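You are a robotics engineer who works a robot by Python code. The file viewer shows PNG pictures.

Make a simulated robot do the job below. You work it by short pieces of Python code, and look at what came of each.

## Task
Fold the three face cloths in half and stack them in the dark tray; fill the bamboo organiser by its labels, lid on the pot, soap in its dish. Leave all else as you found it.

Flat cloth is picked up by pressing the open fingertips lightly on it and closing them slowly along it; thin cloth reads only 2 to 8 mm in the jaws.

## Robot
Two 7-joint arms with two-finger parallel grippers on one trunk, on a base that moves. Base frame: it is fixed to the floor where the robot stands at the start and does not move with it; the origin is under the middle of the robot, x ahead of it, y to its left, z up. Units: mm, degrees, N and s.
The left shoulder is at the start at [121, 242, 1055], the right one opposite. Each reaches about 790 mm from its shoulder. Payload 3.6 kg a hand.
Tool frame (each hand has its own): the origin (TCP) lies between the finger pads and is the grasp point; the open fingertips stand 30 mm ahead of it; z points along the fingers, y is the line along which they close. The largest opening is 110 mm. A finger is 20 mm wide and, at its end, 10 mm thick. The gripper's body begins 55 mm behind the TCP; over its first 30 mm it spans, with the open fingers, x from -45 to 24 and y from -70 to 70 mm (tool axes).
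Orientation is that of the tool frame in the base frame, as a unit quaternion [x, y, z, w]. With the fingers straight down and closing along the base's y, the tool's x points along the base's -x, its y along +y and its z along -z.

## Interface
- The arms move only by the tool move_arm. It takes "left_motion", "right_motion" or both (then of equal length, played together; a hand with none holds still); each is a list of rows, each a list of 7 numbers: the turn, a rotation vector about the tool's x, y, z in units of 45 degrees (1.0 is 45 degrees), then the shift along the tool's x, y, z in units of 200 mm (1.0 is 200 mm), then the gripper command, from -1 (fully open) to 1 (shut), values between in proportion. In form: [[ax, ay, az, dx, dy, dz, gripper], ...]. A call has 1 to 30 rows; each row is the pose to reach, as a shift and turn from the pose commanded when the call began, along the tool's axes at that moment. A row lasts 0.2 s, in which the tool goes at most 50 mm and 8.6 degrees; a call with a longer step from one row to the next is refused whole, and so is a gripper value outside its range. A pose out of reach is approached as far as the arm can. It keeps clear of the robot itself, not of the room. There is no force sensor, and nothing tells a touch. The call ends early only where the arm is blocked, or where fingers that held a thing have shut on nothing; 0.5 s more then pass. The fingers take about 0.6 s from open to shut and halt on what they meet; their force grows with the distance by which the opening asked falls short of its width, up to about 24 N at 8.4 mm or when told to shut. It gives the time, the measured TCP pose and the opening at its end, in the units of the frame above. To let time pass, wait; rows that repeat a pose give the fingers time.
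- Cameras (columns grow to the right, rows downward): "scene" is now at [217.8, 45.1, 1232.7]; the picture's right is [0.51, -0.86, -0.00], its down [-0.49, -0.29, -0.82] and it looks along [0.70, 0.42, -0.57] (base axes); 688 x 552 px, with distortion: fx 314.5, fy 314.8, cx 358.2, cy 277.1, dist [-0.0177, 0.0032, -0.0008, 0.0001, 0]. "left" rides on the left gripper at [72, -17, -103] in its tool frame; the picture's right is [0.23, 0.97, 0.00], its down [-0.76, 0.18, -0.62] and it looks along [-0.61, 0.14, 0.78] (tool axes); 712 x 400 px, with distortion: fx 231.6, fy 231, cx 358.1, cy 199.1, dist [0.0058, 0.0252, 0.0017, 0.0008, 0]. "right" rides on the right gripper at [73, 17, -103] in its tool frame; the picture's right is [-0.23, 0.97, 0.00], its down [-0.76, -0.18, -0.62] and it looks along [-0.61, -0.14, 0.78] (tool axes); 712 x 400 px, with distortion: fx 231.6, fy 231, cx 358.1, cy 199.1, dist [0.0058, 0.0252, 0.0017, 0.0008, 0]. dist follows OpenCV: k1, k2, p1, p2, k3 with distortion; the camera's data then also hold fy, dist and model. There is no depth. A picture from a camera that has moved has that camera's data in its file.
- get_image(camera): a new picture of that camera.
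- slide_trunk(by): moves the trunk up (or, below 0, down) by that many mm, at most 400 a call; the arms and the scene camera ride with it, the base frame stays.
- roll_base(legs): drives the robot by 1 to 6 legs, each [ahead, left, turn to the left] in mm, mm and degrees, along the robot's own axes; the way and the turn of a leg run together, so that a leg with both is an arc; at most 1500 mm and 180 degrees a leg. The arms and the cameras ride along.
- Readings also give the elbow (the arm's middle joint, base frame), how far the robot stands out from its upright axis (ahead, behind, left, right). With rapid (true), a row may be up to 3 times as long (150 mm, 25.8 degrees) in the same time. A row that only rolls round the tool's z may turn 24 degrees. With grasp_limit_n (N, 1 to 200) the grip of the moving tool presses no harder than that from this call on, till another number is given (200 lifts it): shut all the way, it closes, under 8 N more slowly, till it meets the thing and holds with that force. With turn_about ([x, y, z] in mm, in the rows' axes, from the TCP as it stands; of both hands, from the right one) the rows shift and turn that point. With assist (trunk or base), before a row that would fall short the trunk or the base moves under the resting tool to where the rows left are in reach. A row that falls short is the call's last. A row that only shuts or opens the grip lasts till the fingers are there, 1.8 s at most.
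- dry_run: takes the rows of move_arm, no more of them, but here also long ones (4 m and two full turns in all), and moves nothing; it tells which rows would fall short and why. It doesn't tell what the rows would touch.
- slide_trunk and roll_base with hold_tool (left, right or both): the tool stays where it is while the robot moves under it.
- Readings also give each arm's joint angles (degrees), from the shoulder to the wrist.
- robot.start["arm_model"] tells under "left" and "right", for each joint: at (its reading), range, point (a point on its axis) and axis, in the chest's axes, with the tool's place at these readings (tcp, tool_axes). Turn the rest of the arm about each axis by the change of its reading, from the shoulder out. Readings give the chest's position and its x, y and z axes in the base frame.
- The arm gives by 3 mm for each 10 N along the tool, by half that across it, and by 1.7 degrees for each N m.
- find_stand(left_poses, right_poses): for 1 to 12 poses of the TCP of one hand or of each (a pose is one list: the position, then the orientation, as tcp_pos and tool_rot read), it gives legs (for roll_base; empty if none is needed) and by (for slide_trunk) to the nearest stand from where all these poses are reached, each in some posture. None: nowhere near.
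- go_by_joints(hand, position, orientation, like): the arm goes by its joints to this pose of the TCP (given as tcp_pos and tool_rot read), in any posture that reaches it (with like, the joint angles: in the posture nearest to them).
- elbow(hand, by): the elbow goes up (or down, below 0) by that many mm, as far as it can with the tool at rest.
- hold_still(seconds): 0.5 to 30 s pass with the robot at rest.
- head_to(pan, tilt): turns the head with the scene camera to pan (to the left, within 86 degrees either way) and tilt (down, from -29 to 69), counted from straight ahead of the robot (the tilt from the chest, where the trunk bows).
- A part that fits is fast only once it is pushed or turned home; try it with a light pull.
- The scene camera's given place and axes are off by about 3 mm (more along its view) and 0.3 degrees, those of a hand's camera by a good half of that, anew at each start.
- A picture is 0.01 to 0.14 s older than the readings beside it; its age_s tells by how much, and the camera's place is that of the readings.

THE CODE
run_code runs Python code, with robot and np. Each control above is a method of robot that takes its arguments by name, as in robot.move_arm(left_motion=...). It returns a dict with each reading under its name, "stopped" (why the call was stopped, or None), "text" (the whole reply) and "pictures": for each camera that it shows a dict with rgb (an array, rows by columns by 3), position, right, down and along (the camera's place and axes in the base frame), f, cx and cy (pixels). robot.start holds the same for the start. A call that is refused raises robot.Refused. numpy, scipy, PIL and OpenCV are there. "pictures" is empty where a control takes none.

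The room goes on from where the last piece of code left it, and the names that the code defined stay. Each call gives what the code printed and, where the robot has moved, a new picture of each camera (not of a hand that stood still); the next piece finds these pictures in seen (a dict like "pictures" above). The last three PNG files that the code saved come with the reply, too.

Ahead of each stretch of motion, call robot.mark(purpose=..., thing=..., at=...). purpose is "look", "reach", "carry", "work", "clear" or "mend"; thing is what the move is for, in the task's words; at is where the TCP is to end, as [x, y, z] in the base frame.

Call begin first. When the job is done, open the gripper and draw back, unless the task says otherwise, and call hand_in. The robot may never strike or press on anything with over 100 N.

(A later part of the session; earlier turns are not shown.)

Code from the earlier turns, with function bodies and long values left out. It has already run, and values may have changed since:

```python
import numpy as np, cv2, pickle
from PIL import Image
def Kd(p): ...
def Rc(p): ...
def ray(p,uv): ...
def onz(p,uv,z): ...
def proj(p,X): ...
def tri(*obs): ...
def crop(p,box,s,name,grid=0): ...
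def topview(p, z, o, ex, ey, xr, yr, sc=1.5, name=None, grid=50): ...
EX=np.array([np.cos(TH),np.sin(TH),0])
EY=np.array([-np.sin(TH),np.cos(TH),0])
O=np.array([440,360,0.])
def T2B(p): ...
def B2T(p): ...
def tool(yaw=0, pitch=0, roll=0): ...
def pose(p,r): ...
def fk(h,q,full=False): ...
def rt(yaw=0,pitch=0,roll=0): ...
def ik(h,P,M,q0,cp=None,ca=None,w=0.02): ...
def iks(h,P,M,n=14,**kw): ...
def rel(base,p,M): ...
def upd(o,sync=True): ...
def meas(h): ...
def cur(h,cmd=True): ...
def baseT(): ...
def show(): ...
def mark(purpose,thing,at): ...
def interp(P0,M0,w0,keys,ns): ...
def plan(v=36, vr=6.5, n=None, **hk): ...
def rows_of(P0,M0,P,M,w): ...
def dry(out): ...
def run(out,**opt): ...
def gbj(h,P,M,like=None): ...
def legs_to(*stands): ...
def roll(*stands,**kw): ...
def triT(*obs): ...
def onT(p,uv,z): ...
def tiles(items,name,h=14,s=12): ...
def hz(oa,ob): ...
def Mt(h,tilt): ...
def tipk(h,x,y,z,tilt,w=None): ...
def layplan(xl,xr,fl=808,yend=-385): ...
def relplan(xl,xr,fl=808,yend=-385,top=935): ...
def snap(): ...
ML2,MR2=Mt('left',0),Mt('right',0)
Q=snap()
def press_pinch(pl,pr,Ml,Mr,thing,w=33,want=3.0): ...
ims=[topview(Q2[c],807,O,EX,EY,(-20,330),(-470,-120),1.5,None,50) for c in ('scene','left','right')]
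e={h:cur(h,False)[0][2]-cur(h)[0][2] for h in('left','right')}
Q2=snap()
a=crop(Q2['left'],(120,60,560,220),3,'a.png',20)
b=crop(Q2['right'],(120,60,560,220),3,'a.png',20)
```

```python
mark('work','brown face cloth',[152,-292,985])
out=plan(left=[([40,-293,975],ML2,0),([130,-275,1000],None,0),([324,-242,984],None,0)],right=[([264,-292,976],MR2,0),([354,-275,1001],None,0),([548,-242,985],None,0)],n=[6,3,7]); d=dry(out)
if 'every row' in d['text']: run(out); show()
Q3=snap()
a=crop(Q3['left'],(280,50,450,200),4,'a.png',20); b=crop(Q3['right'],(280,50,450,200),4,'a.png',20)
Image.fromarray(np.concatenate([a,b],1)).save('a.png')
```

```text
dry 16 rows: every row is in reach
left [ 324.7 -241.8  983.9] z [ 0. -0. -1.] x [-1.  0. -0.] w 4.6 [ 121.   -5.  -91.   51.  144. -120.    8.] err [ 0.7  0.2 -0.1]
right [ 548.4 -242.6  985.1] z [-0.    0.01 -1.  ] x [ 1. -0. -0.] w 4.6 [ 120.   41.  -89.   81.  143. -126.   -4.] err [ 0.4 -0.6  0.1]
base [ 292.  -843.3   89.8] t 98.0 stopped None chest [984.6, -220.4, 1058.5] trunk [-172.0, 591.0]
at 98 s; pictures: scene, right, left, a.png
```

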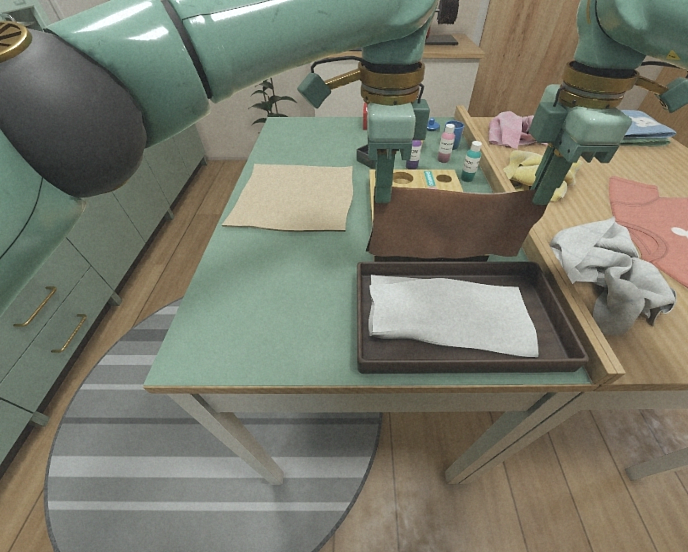

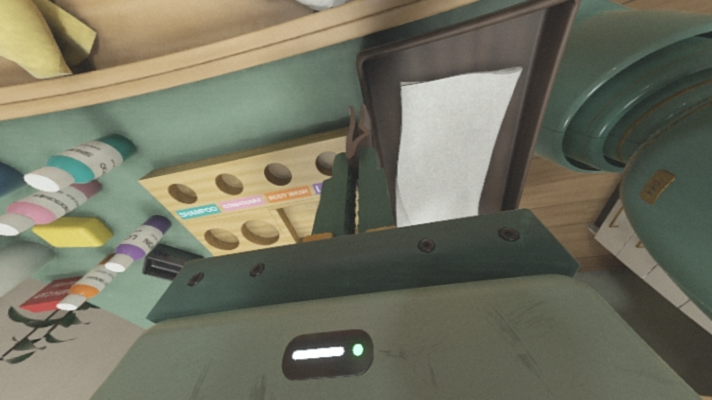

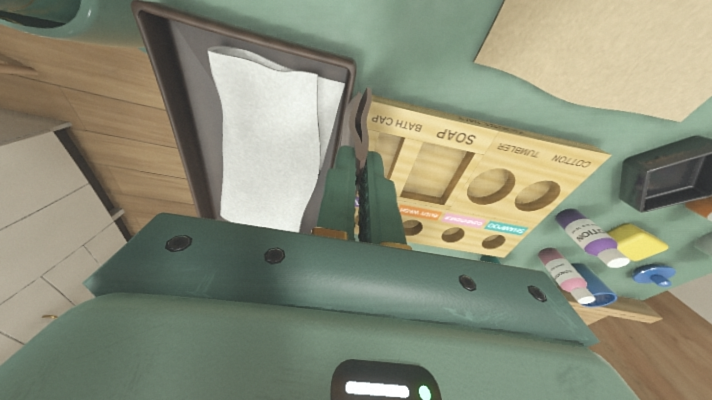

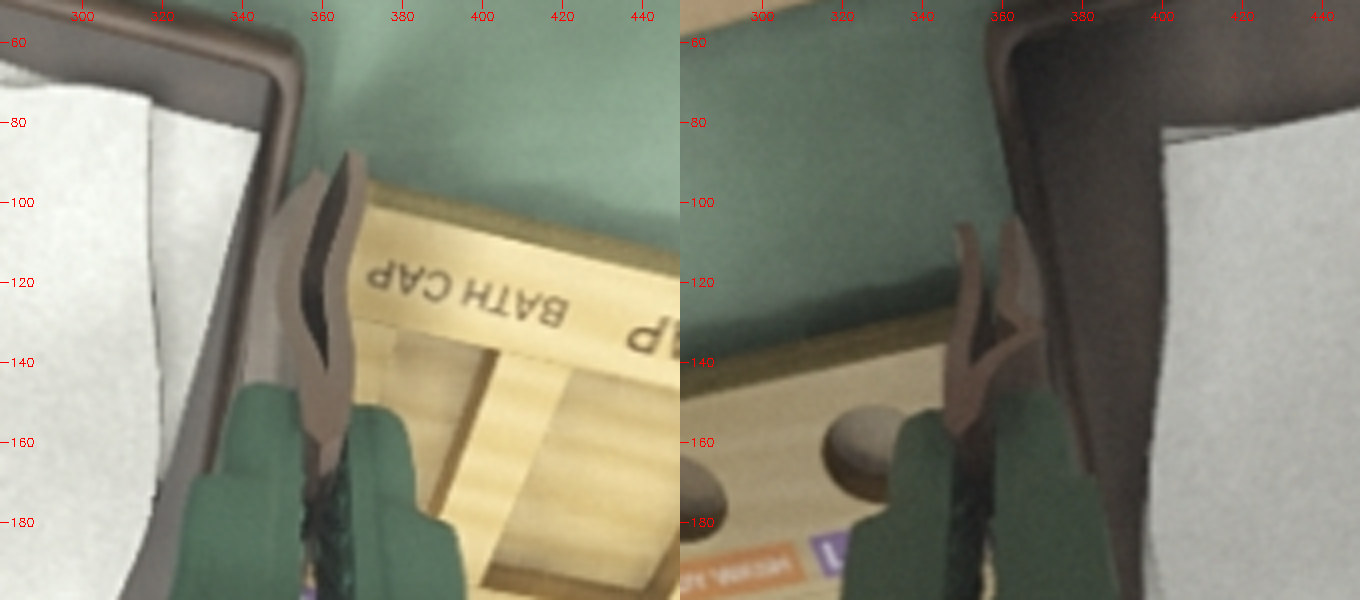

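```python
def layplan2(xl,xr,top=814,yend=-381):
    d=top-814
    ks=[(-250,930,1),(-290,913,6),(-325,892+d*.4,13),(-347,868+d*.8,19),(-367,846+d,23),(yend,top+17,25)]
    return plan(left=[tipk('left',xl,*k) for k in ks],right=[tipk('right',xr,*k) for k in ks],n=[2,2,3,2,2,3])
out=layplan2(324,548); d=dry(out)
if 'every row' in d['text']:
    mark('carry','brown face cloth',out['left'][0][-1]/2+out['right'][0][-1]/2)
    run(out); show()
Q3=snap()
ims=[topview(Q3[c],818,O,EX,EY,(260,640),(-480,-200),1.7,None,50) for c in ('scene','left','right')]
Image.fromarray(np.concatenate(ims,1)).save('b.png')
```

```text
dry 14 rows: every row is in reach
left [ 325.3 -393.8  858.6] z [ 0.01  0.42 -0.91] x [-1.   -0.   -0.01] w 4.6 [ 119.    4. -104.  115.  102.  -98.   54.] err [ 1.3 -0.1  0.4]
right [ 548.1 -394.1  858.9] z [-0.    0.42 -0.91] x [ 1. -0. -0.] w 4.6 [ 99.  70. -87. 142.  91. -99.  15.] err [ 0.1 -0.5  0.7]
base [ 292.  -843.3   89.8] t 101.6 stopped None chest [984.6, -220.5, 1058.6] trunk [-172.0, 591.0]
at 102 s; pictures: scene, right, left, b.png
```

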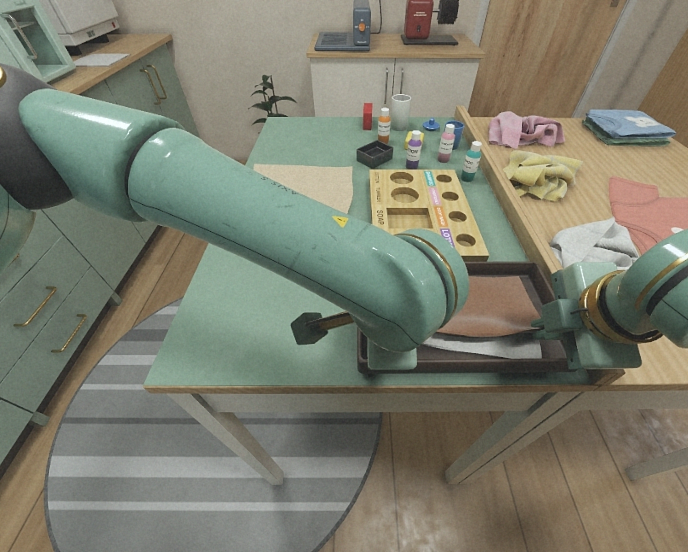

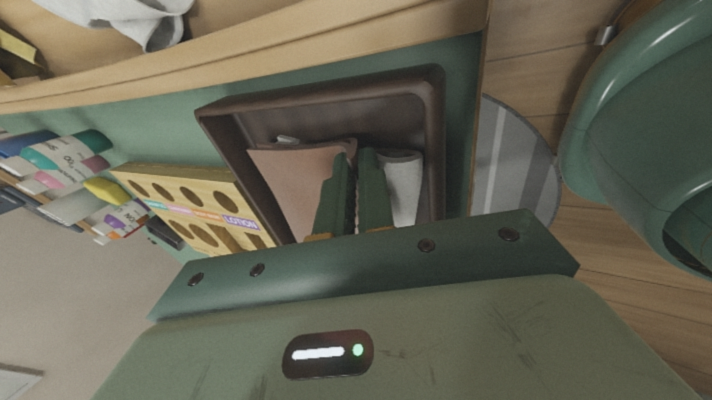

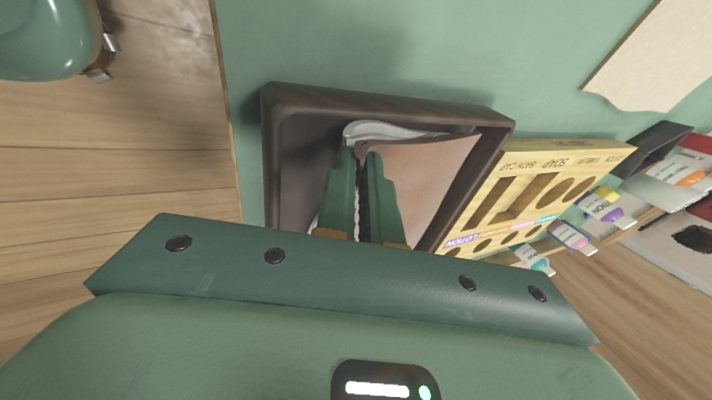

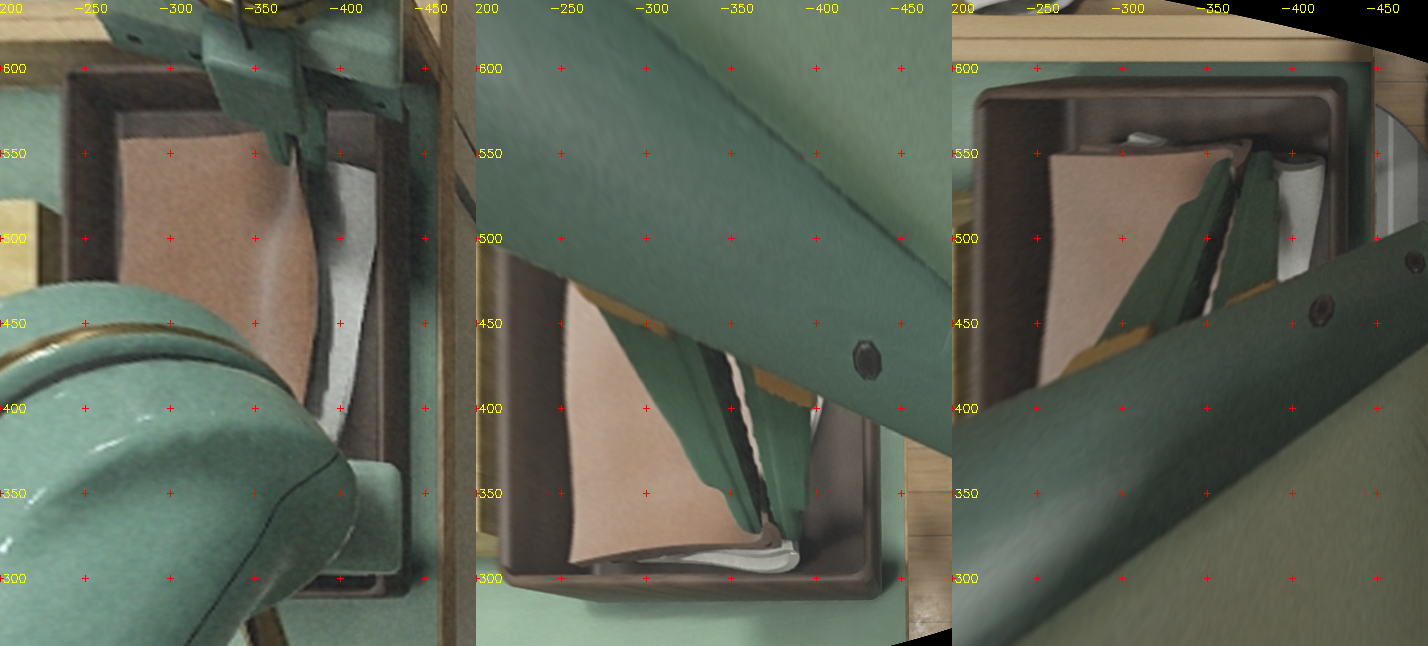

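```python
a=crop(Q3['left'],(320,100,510,200),7,'a.png',20); b=crop(Q3['right'],(235,115,425,215),7,'a.png',20)
Image.fromarray(np.concatenate([a,b],0)).save('a.png')
print(triT((Q3['scene'],(519.5,276.5)),(Q3['right'],(246,150))))
```

```text
(array([ 554.2, -278.2,  828.3]), [2.7, 2.7])
at 102 s; pictures: a.png
```

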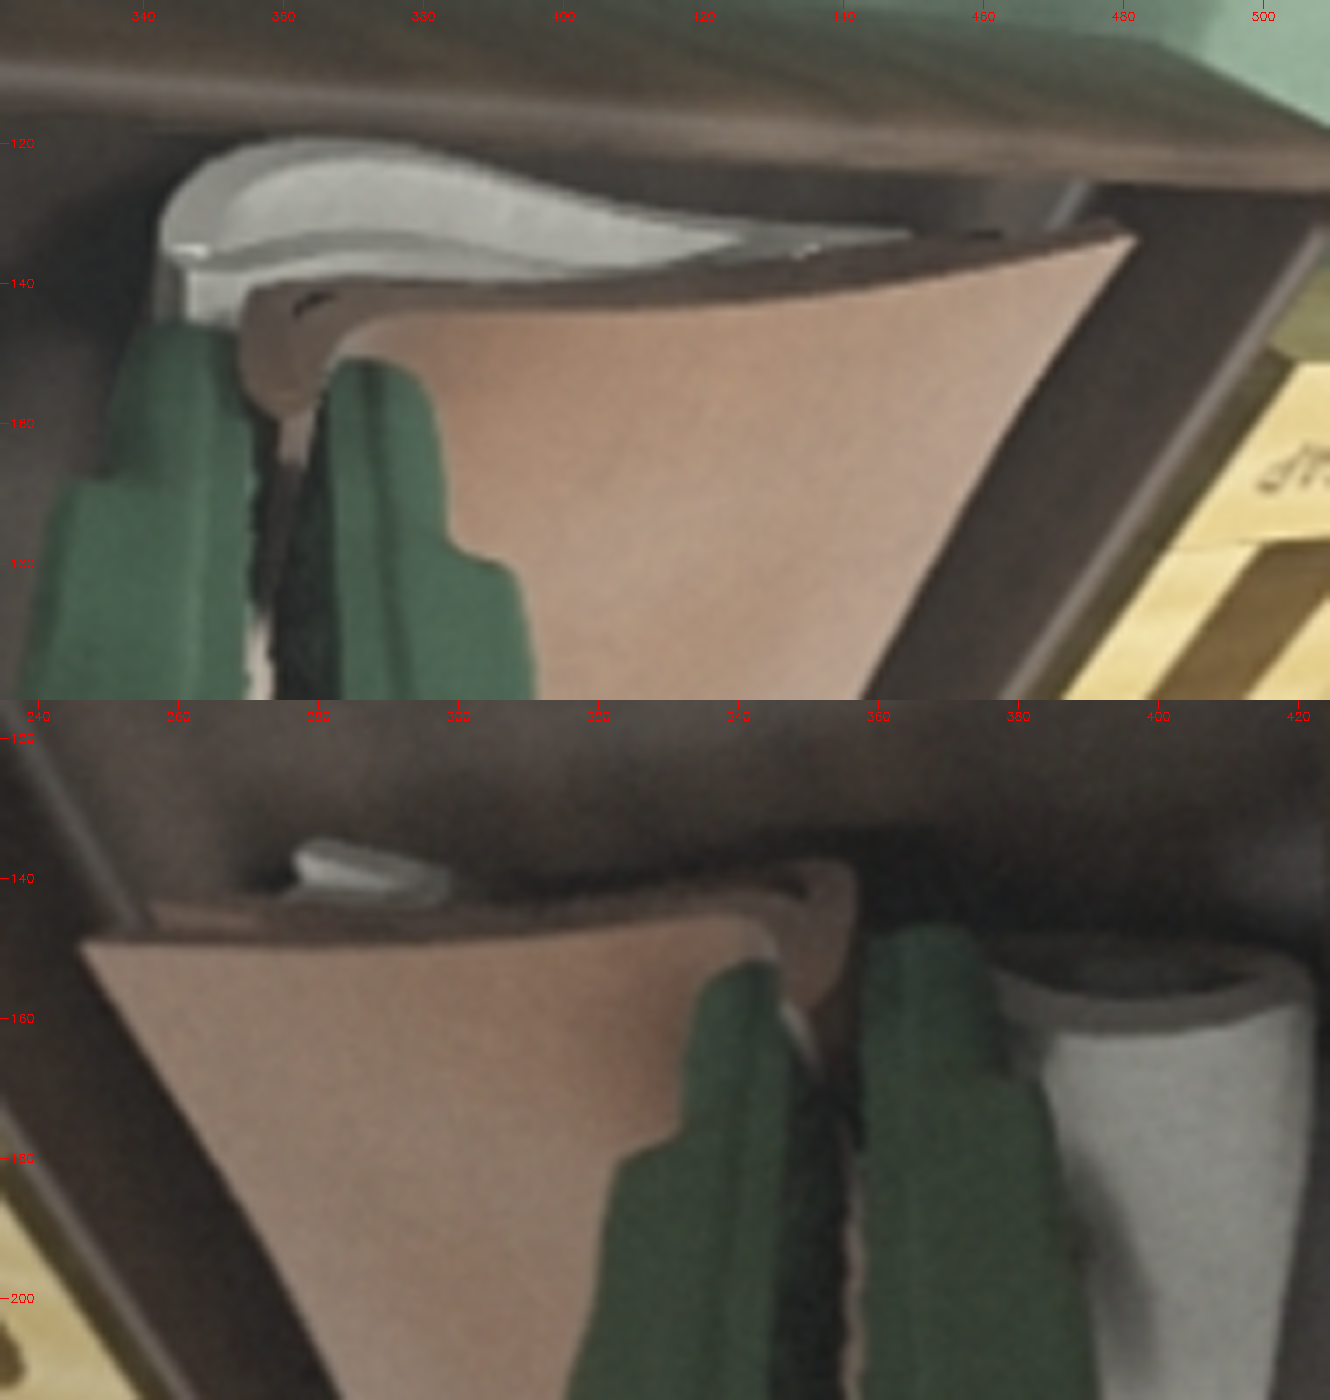

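```python
def relplan2(xl,xr,top,yend,endl,endr,Ml,Mr,w=48):
    ks=[(yend,top+17,25,18),(yend-9,top+44,20,20),(yend-14,top+85,10,34)]
    return plan(left=[tipk('left',xl,*k) for k in ks]+[(endl,Ml,w)],right=[tipk('right',xr,*k) for k in ks]+[(endr,Mr,w)],n=[2,3,2,5])
b=baseT()
out=relplan2(324,548,814,-381,[b[0]-112,b[1]+435,935],[b[0]+112,b[1]+435,935],ML2,MR2); d=dry(out)
if 'every row' in d['text']:
    mark('clear','brown face cloth',[b[0],b[1]+435,935]); run(out); show()
Q4=snap()
ims=[topview(Q4[c],820,O,EX,EY,(260,640),(-480,-200),1.7,None,50) for c in ('scene','right')]
Image.fromarray(np.concatenate(ims,1)).save('b.png')
```

```text
dry 12 rows: every row is in reach
left [ 181.2 -408.6  934.6] z [ 0.  0. -1.] x [-1.  0. -0.] w 47.7 [ 125.   34.  -96.  121.  138. -104.   28.] err [ 1.2 -0.3 -0.4]
right [ 404.  -408.3  935.3] z [ 0.  0. -1.] x [ 1. -0.  0.] w 48.4 [ 119.   36.  -90.  121.  139. -111.   32.] err [-0.   0.   0.3]
base [ 292.1 -843.4   89.8] t 114.3 stopped None chest [984.6, -220.4, 1058.5] trunk [-172.0, 591.0]
at 114 s; pictures: scene, right, left, b.png
```

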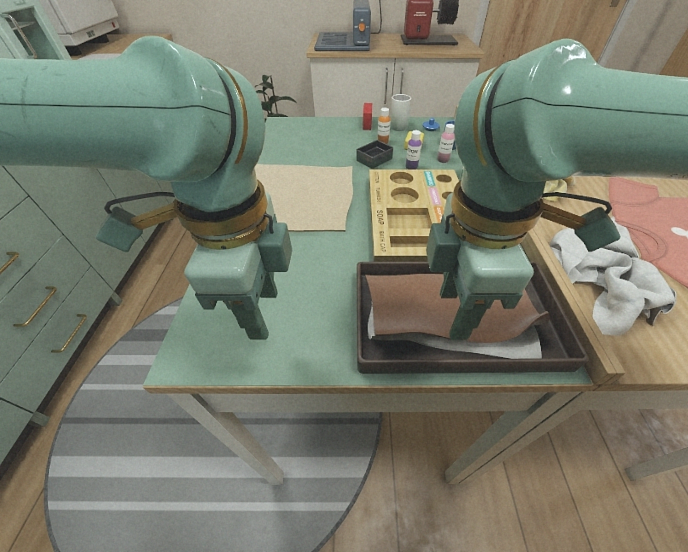

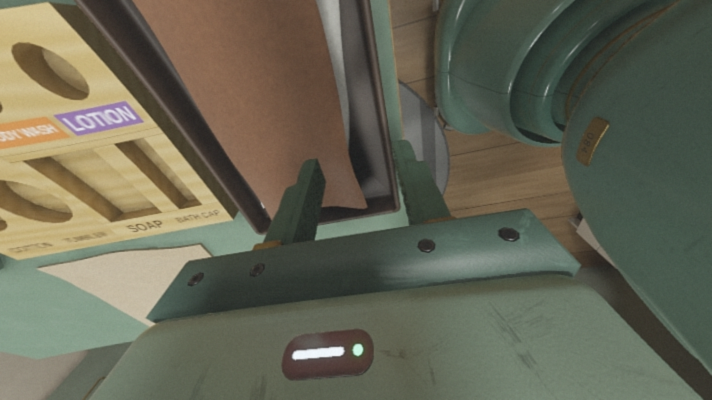

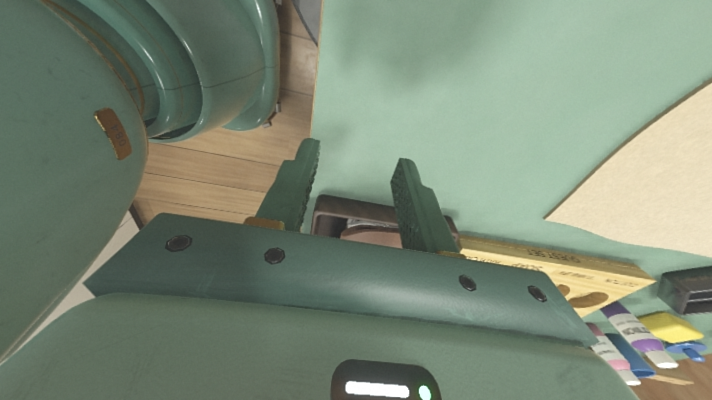

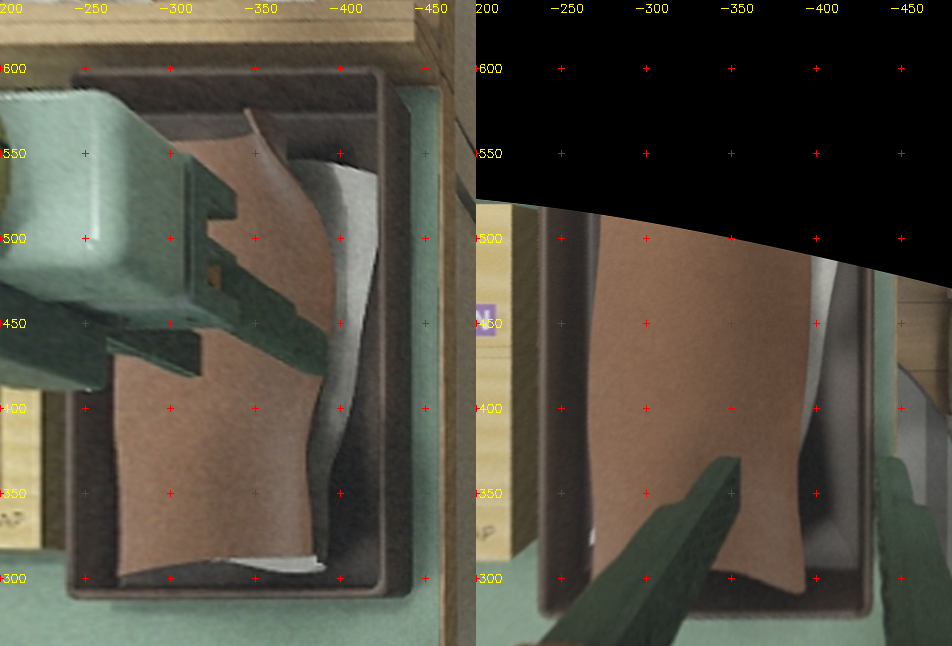

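```python
crop(Q4['scene'],(345,250,605,385),5,'a.png',20)
for z in (830,840,850): print(z,onT(Q4['scene'],(549,313),z))
print(triT((Q4['scene'],(372,334)),(Q4['right'],(366,208))))
```

```text
830 [ 569.7 -355.3  830. ]
840 [ 562.3 -362.4  840. ]
850 [ 554.9 -369.5  850. ]
(array([ 308.3, -395.7,  840.3]), [0.7, 0.7])
at 114 s; pictures: a.png
```

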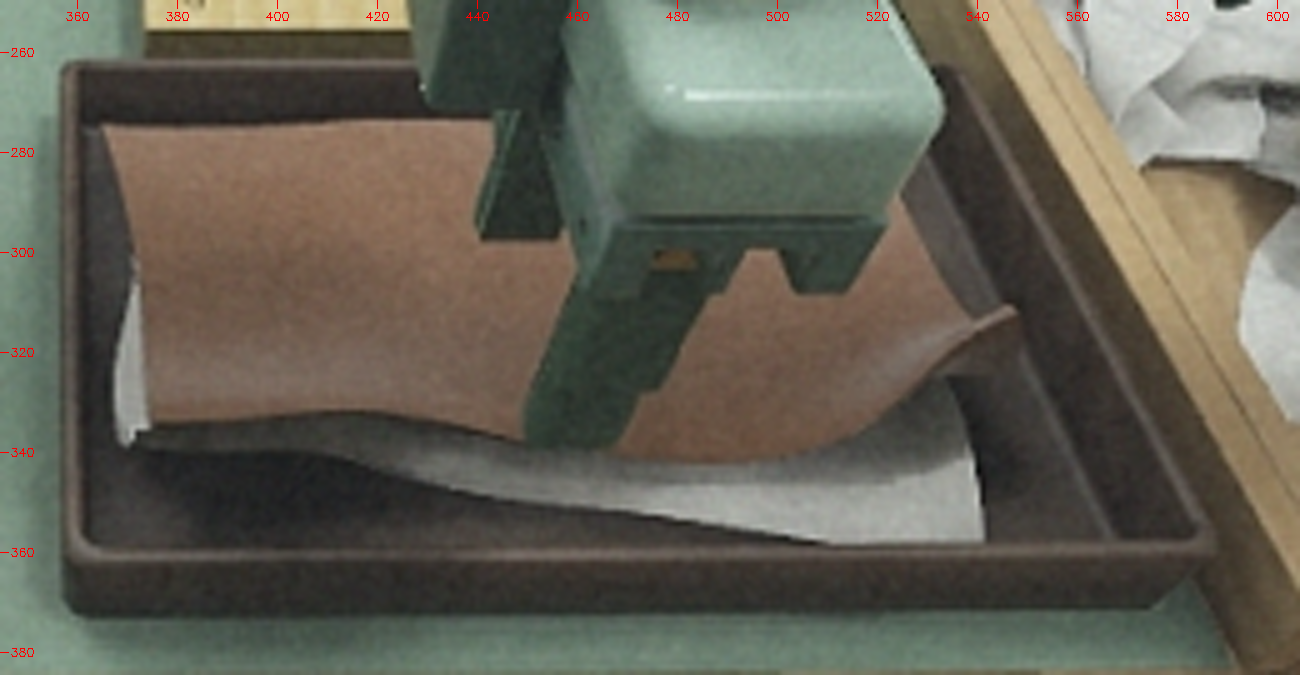

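```python
mark('reach','beige face cloth',[155,0,935])
roll((-300,-600,0),(-280,0,0)); show()
Q=snap()
ims=[topview(Q[c],806,O,EX,EY,(-20,330),(-175,175),1.5,None,50) for c in ('scene','left','right')]
Image.fromarray(np.concatenate(ims,1)).save('b.png')
```

```text
roll [-293.8  -12.5    0.6] None 121.8
left [142.6 104.4 936.4] z [-0.  0. -1.] x [-0.01  1.    0.  ] w 47.7 [ 124.   34.  -96.  121.  137. -104.   28.] 
right [ 144.8 -118.2  936.9] z [ 0.  0. -1.] x [ 0.01 -1.   -0.  ] w 48.4 [ 119.   36.  -90.  122.  138. -111.   32.] 
base [-293.8  -12.5    0.6] t 121.8 stopped None chest [267.8, 282.8, 1064.8] trunk [-172.0, 591.0]
at 122 s; pictures: scene, right, left, b.png
```

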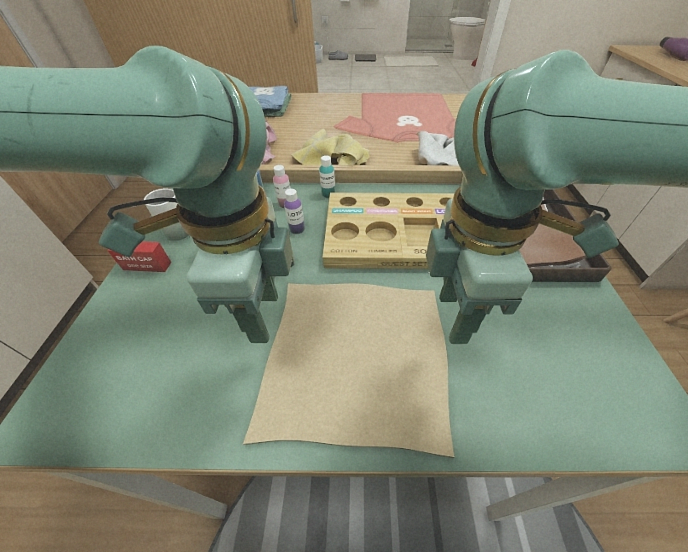

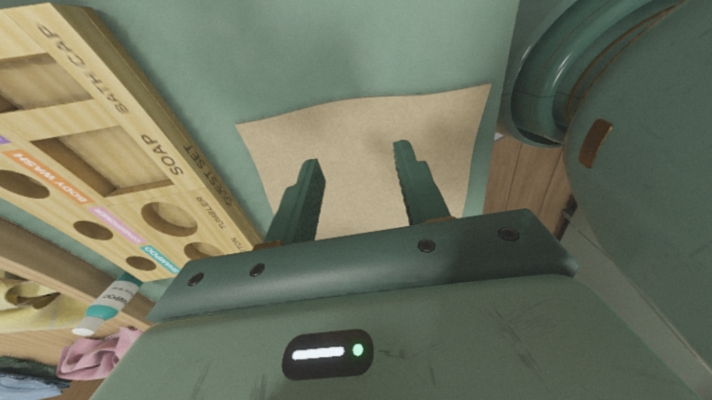

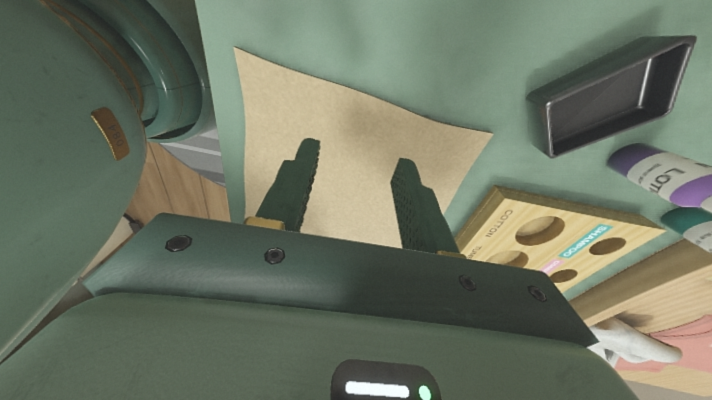

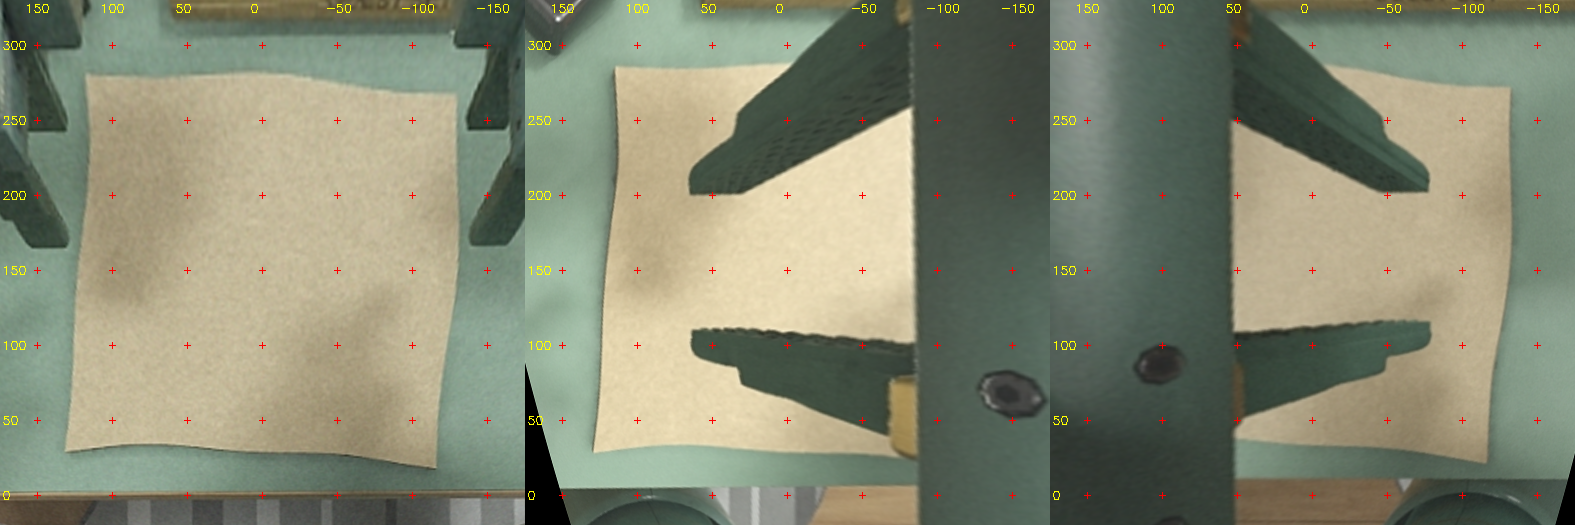

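```python
def press_pinch(pl,pr,Ml,Mr,thing,w=48,want=3.0):
    mark('reach',thing,(np.array(pl)+pr)/2)
    up=np.array([0,0,28.])
    run(plan(left=[(pl+up,Ml,w),(pl,Ml,w)],right=[(pr+up,Mr,w),(pr,Mr,w)],n=[3,3])); show()
    tgt={'left':np.array(pl,float),'right':np.array(pr,float)}
    for it in range(3):
        e={h:cur(h,False)[0][2]-cur(h)[0][2] for h in tgt}; print('press',e)
        if min(e.values())>2.2 and max(e.values())<5: break
        for h in tgt: tgt[h][2]+=np.clip(e[h]-want,-3,3)
        run(plan(left=[(tgt['left'],None,None)],right=[(tgt['right'],None,None)],n=[1]))
    else: return False
    mark('work',thing,(tgt['left']+tgt['right'])/2)
    run(plan(left=[(None,None,22),(None,None,0)],right=[(None,None,22),(None,None,0)],n=[2,2])); show()
    return True
print(press_pinch(np.array([156.3,108,832.5]),np.array([147.5,-117,834]),rt(-93),rt(87),'beige face cloth'))
Q2=snap()
a=crop(Q2['left'],(120,60,560,220),3,'a.png',20); b=crop(Q2['right'],(120,60,560,220),3,'a.png',20)
Image.fromarray(np.concatenate([a,b],0)).save('a.png')
```

```text
left [155.6 108.  835. ] z [ 0.01 -0.   -1.  ] x [ 0.05  1.   -0.  ] w 48.0 [109.  34. -99. 119. 117. -98.  22.] err [-0.7  0.   2.5]
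right [ 147.1 -117.2  837.3] z [ 0. -0. -1.] x [-0.05 -1.    0.  ] w 48.4 [ 105.   35.  -94.  122.  118. -104.   33.] err [-0.4 -0.2  3.3]
base [-293.9  -12.8    0.6] t 123.3 stopped None chest [266.2, 282.0, 1065.1] trunk [-172.0, 591.0]
press {'left': np.float64(2.4999999999998863), 'right': np.float64(3.300000000000068)}
left [156.6 107.5 835.3] z [ 0.01 -0.   -1.  ] x [ 0.05  1.   -0.  ] w 6.2 [109.  34. -99. 120. 117. -98.  22.] err [ 0.3 -0.5  2.8]
right [ 146.2 -116.8  837.1] z [ 0.01  0.   -1.  ] x [-0.05 -1.   -0.  ] w 4.8 [ 105.   35.  -94.  122.  118. -104.   33.] err [-1.3  0.2  3.1]
base [-293.9  -12.8    0.6] t 130.5 stopped None chest [266.7, 282.2, 1064.8] trunk [-172.0, 591.0]
True
at 131 s; pictures: scene, right, left, a.png
```

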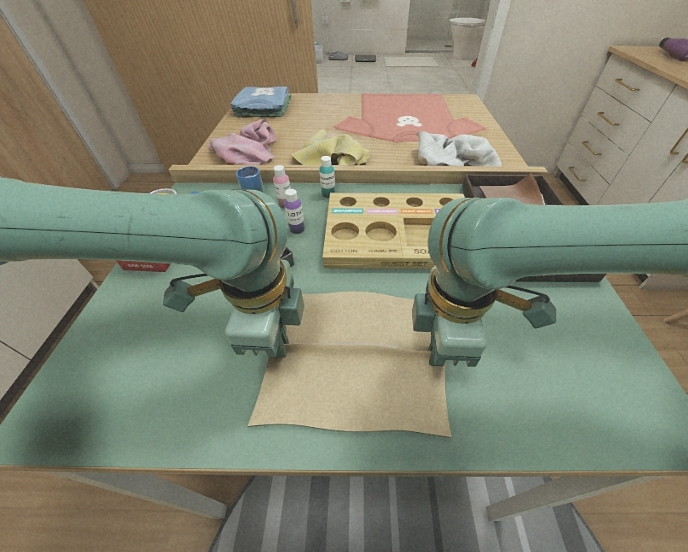

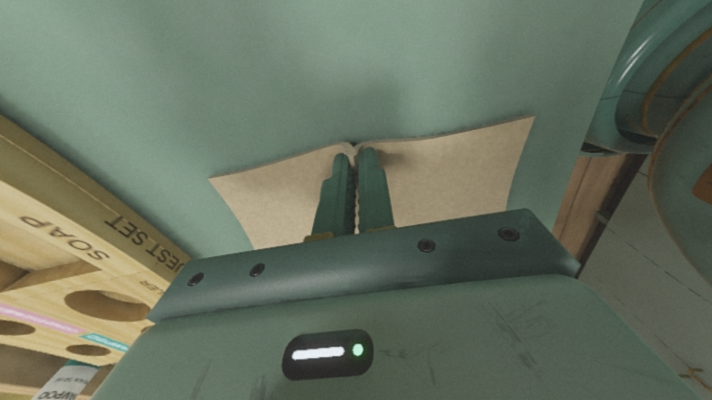

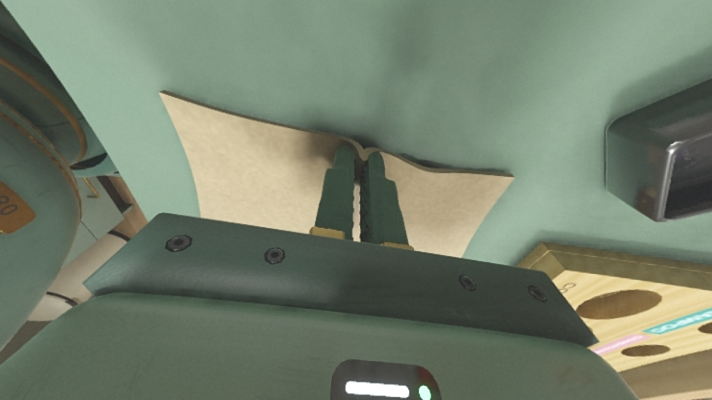

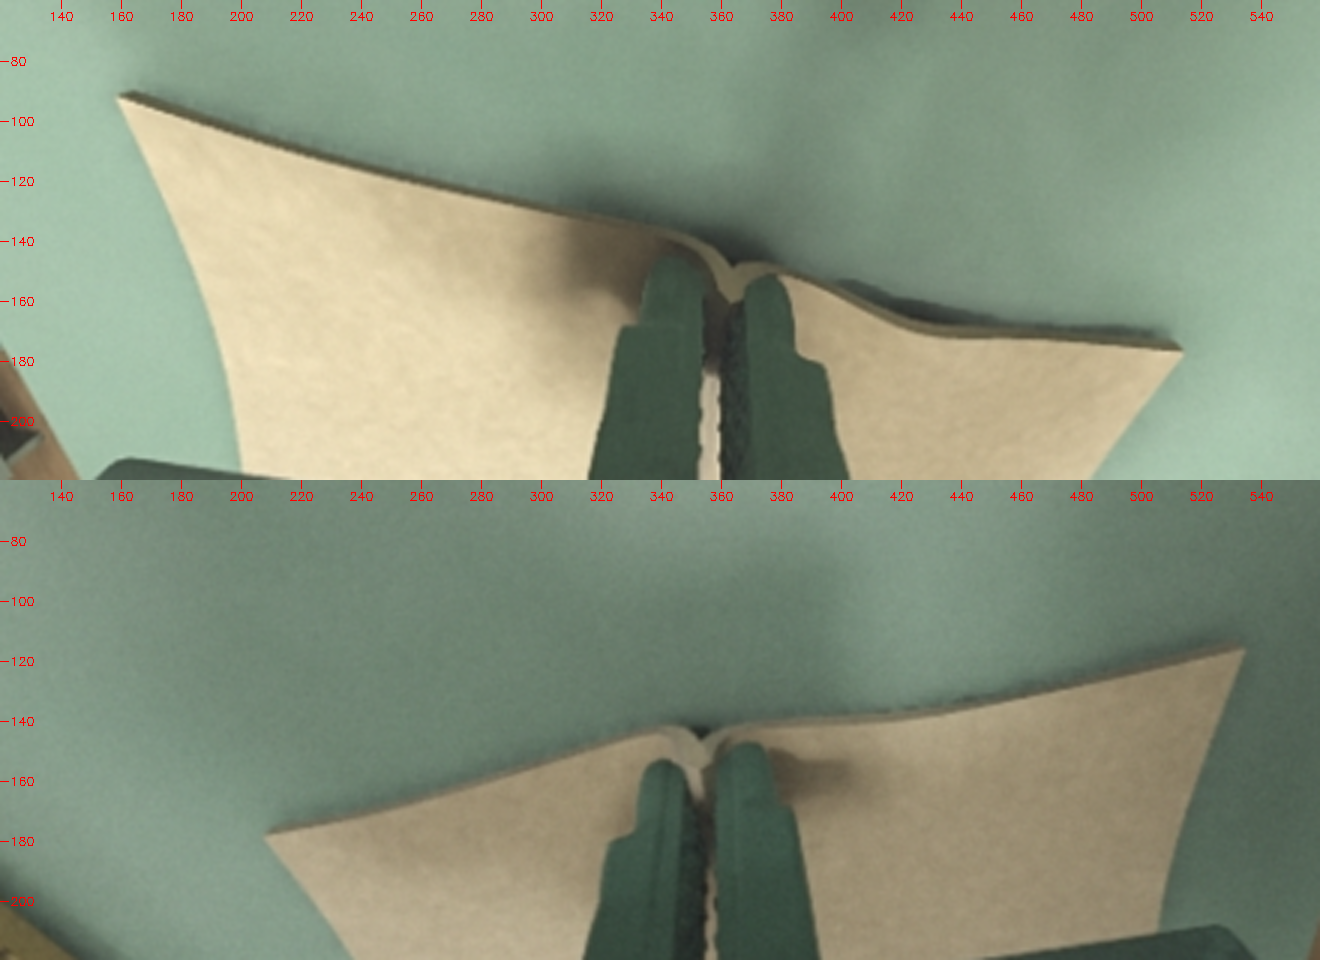

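```python
print(onT(Q2['left'],(159,92.5),808),onT(Q2['left'],(514,177),808),onT(Q2['right'],(208,177.5),806),onT(Q2['right'],(534.5,116),806))
b=baseT()
mark('work','beige face cloth',[150,-8,1005])
out=plan(left=[([155,107,960],rt(-93),0),([149,104,1004],rt(-89.4),0)],right=[([148,-117,962],rt(87),0),([151.5,-120,1006],rt(90.6),0)],n=[6,3]); run(out); show()
Q3=snap()
a=crop(Q3['left'],(280,50,450,200),4,'a.png',20); b=crop(Q3['right'],(280,50,450,200),4,'a.png',20)
Image.fromarray(np.concatenate([a,b],1)).save('a.png')
```

```text
[ 48.4 128.8 808. ] [262.1 114.2 808. ] [ 249.3 -131.8  806. ] [  42.5 -116.9  806. ]
left [ 148.1  104.2 1002.7] z [ 0. -0. -1.] x [-0.01  1.   -0.  ] w 4.8 [ 134.   33.  -95.  115.  149. -109.   26.] err [-0.9  0.2 -1.3]
right [ 150.4 -121.  1003.5] z [ 0.  0. -1.] x [ 0.01 -1.   -0.  ] w 4.8 [ 128.   35.  -88.  116.  151. -116.   31.] err [-1.1 -1.  -2.5]
base [-293.9  -12.8    0.6] t 133.5 stopped None chest [267.4, 282.6, 1064.8] trunk [-172.0, 591.0]
at 135 s; pictures: scene, right, left, a.png
```

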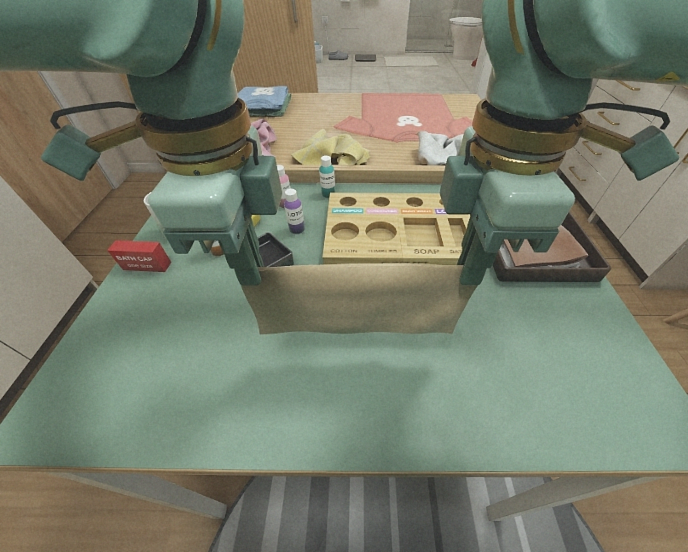

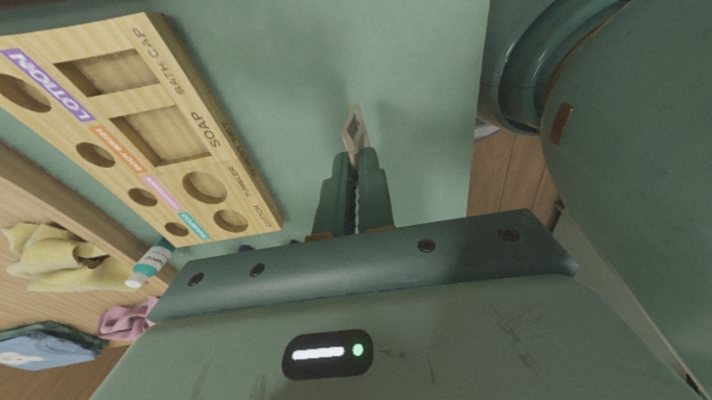

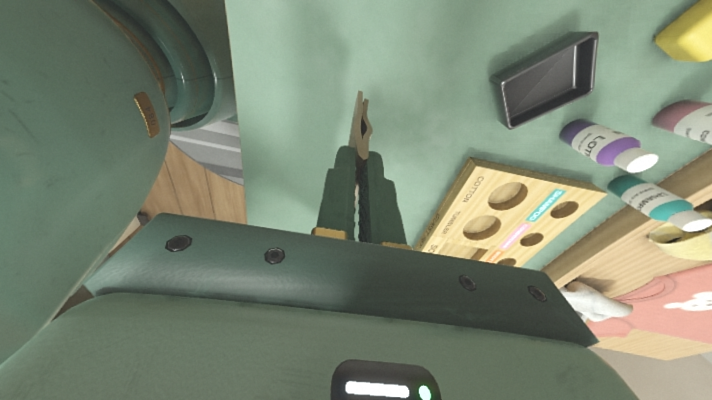

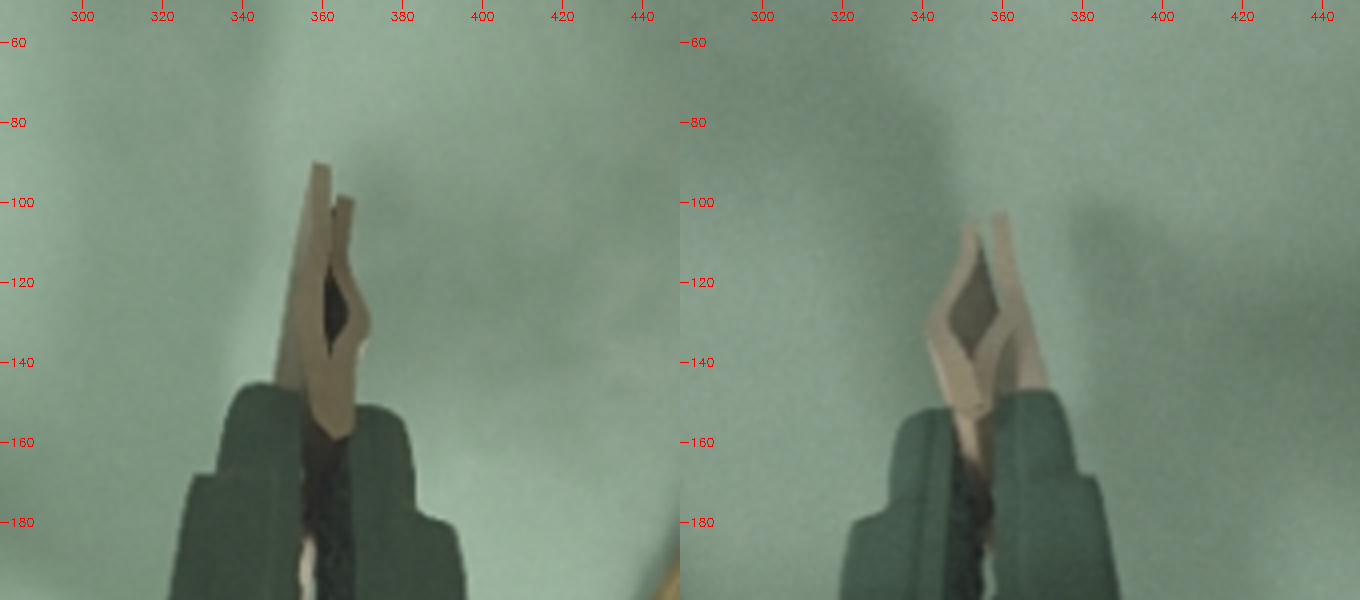

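```python
Pbeige=Q3
mark('carry','beige face cloth',[400,-420,1005])
roll((-300,-600,0),(390,-855,90)); show()
Q=snap()
ims=[topview(Q[c],825,O,EX,EY,(260,640),(-480,-200),1.7,None,50) for c in ('scene','left','right')]
Image.fromarray(np.concatenate(ims,1)).save('b.png')
```

```text
roll [ 389.7 -851.6   90.1] None 144.0
left [ 281.4 -408.2 1000.9] z [ 0.  0. -1.] x [-1.  0. -0.] w 4.4 [ 134.   33.  -95.  115.  150. -109.   26.] 
right [ 506.3 -407.4 1002.8] z [-0.  0. -1.] x [ 1.  0. -0.] w 4.6 [ 129.   35.  -88.  115.  152. -116.   31.] 
base [ 389.7 -851.6   90.1] t 144.0 stopped None chest [1080.0, -188.2, 1058.5] trunk [-172.0, 591.0]
at 144 s; pictures: scene, right, left, b.png
```

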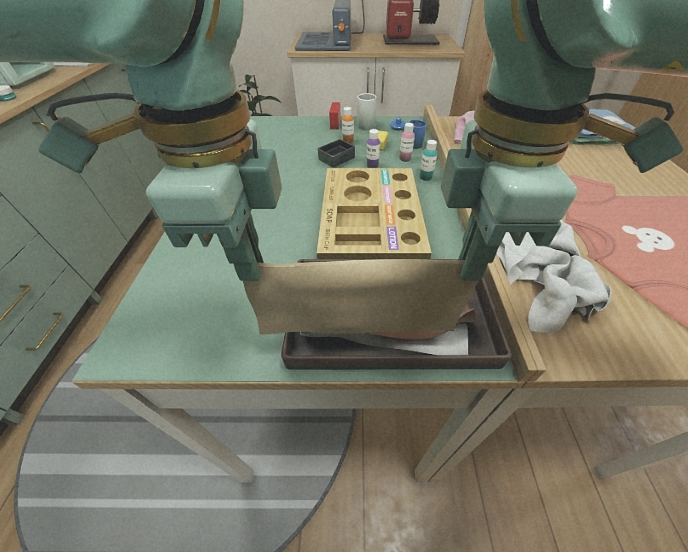

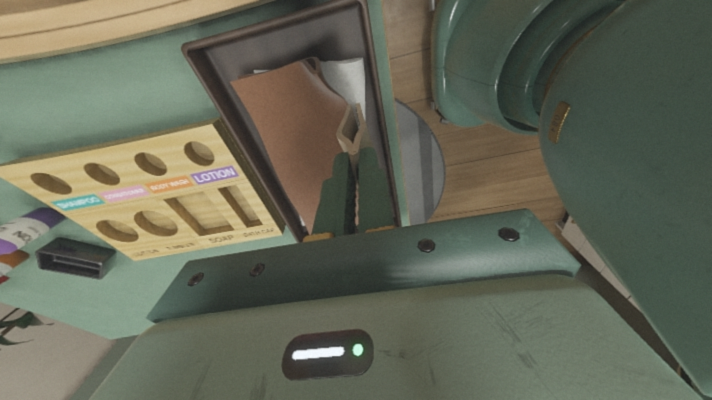

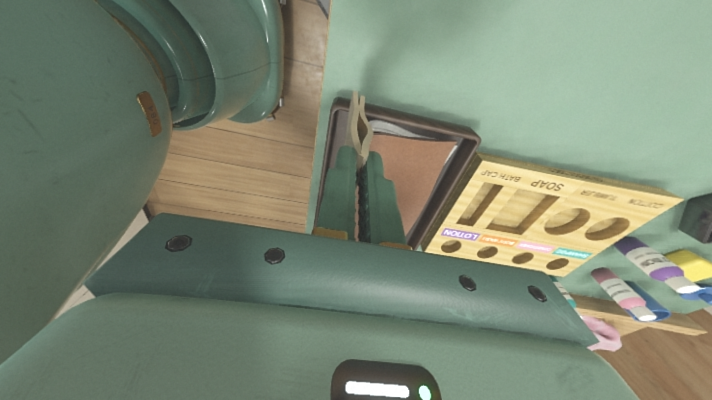

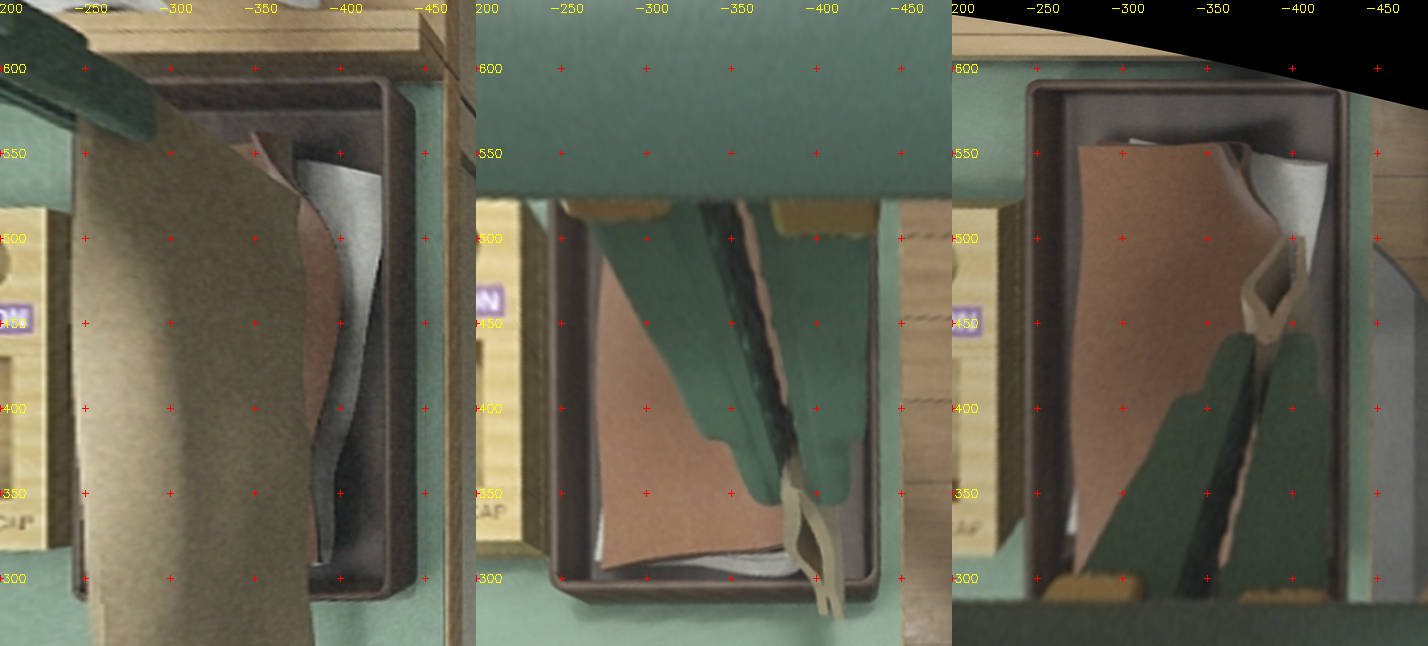

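```python
mark('carry','beige face cloth',[433,-400,872])
roll((433,-868,90))
KL=[(-246,956,0),(-250,932,1),(-290,920,6),(-324,904,13),(-358,873,22),(-375,856,28),(-386,847,31)]
KR=KL[:4]+[(-358,868,22),(-375,847,28),(-386,838,31)]
out=plan(left=[tipk('left',320.5,*k) for k in KL],right=[tipk('right',545,*k) for k in KR],n=[6,2,2,2,3,2,2]); d=dry(out)
if 'every row' in d['text']: run(out); show()
Q3=snap()
a=crop(Q3['left'],(300,95,510,205),6,'a.png',20); b=crop(Q3['right'],(225,110,435,220),6,'a.png',20)
Image.fromarray(np.concatenate([a,b],0)).save('a.png')
```

```text
roll [ 435.5 -865.6   90.3] None 145.4
dry 19 rows: every row is in reach
left [ 321.1 -401.7  874.9] z [ 0.    0.51 -0.86] x [-1.  0. -0.] w 4.4 [ 117.   34. -104.  137.   93. -103.   48.] err [ 0.6 -0.2  2.2]
right [ 546.  -401.5  865.9] z [ 0.    0.51 -0.86] x [ 1. -0. -0.] w 4.6 [ 107.   36.  -96.  136.   93. -112.   48.] err [ 1.  -0.   2.2]
base [ 435.6 -865.6   90.2] t 150.8 stopped None chest [1126.3, -187.1, 1057.6] trunk [-172.0, 591.0]
at 151 s; pictures: scene, right, left, a.png
```

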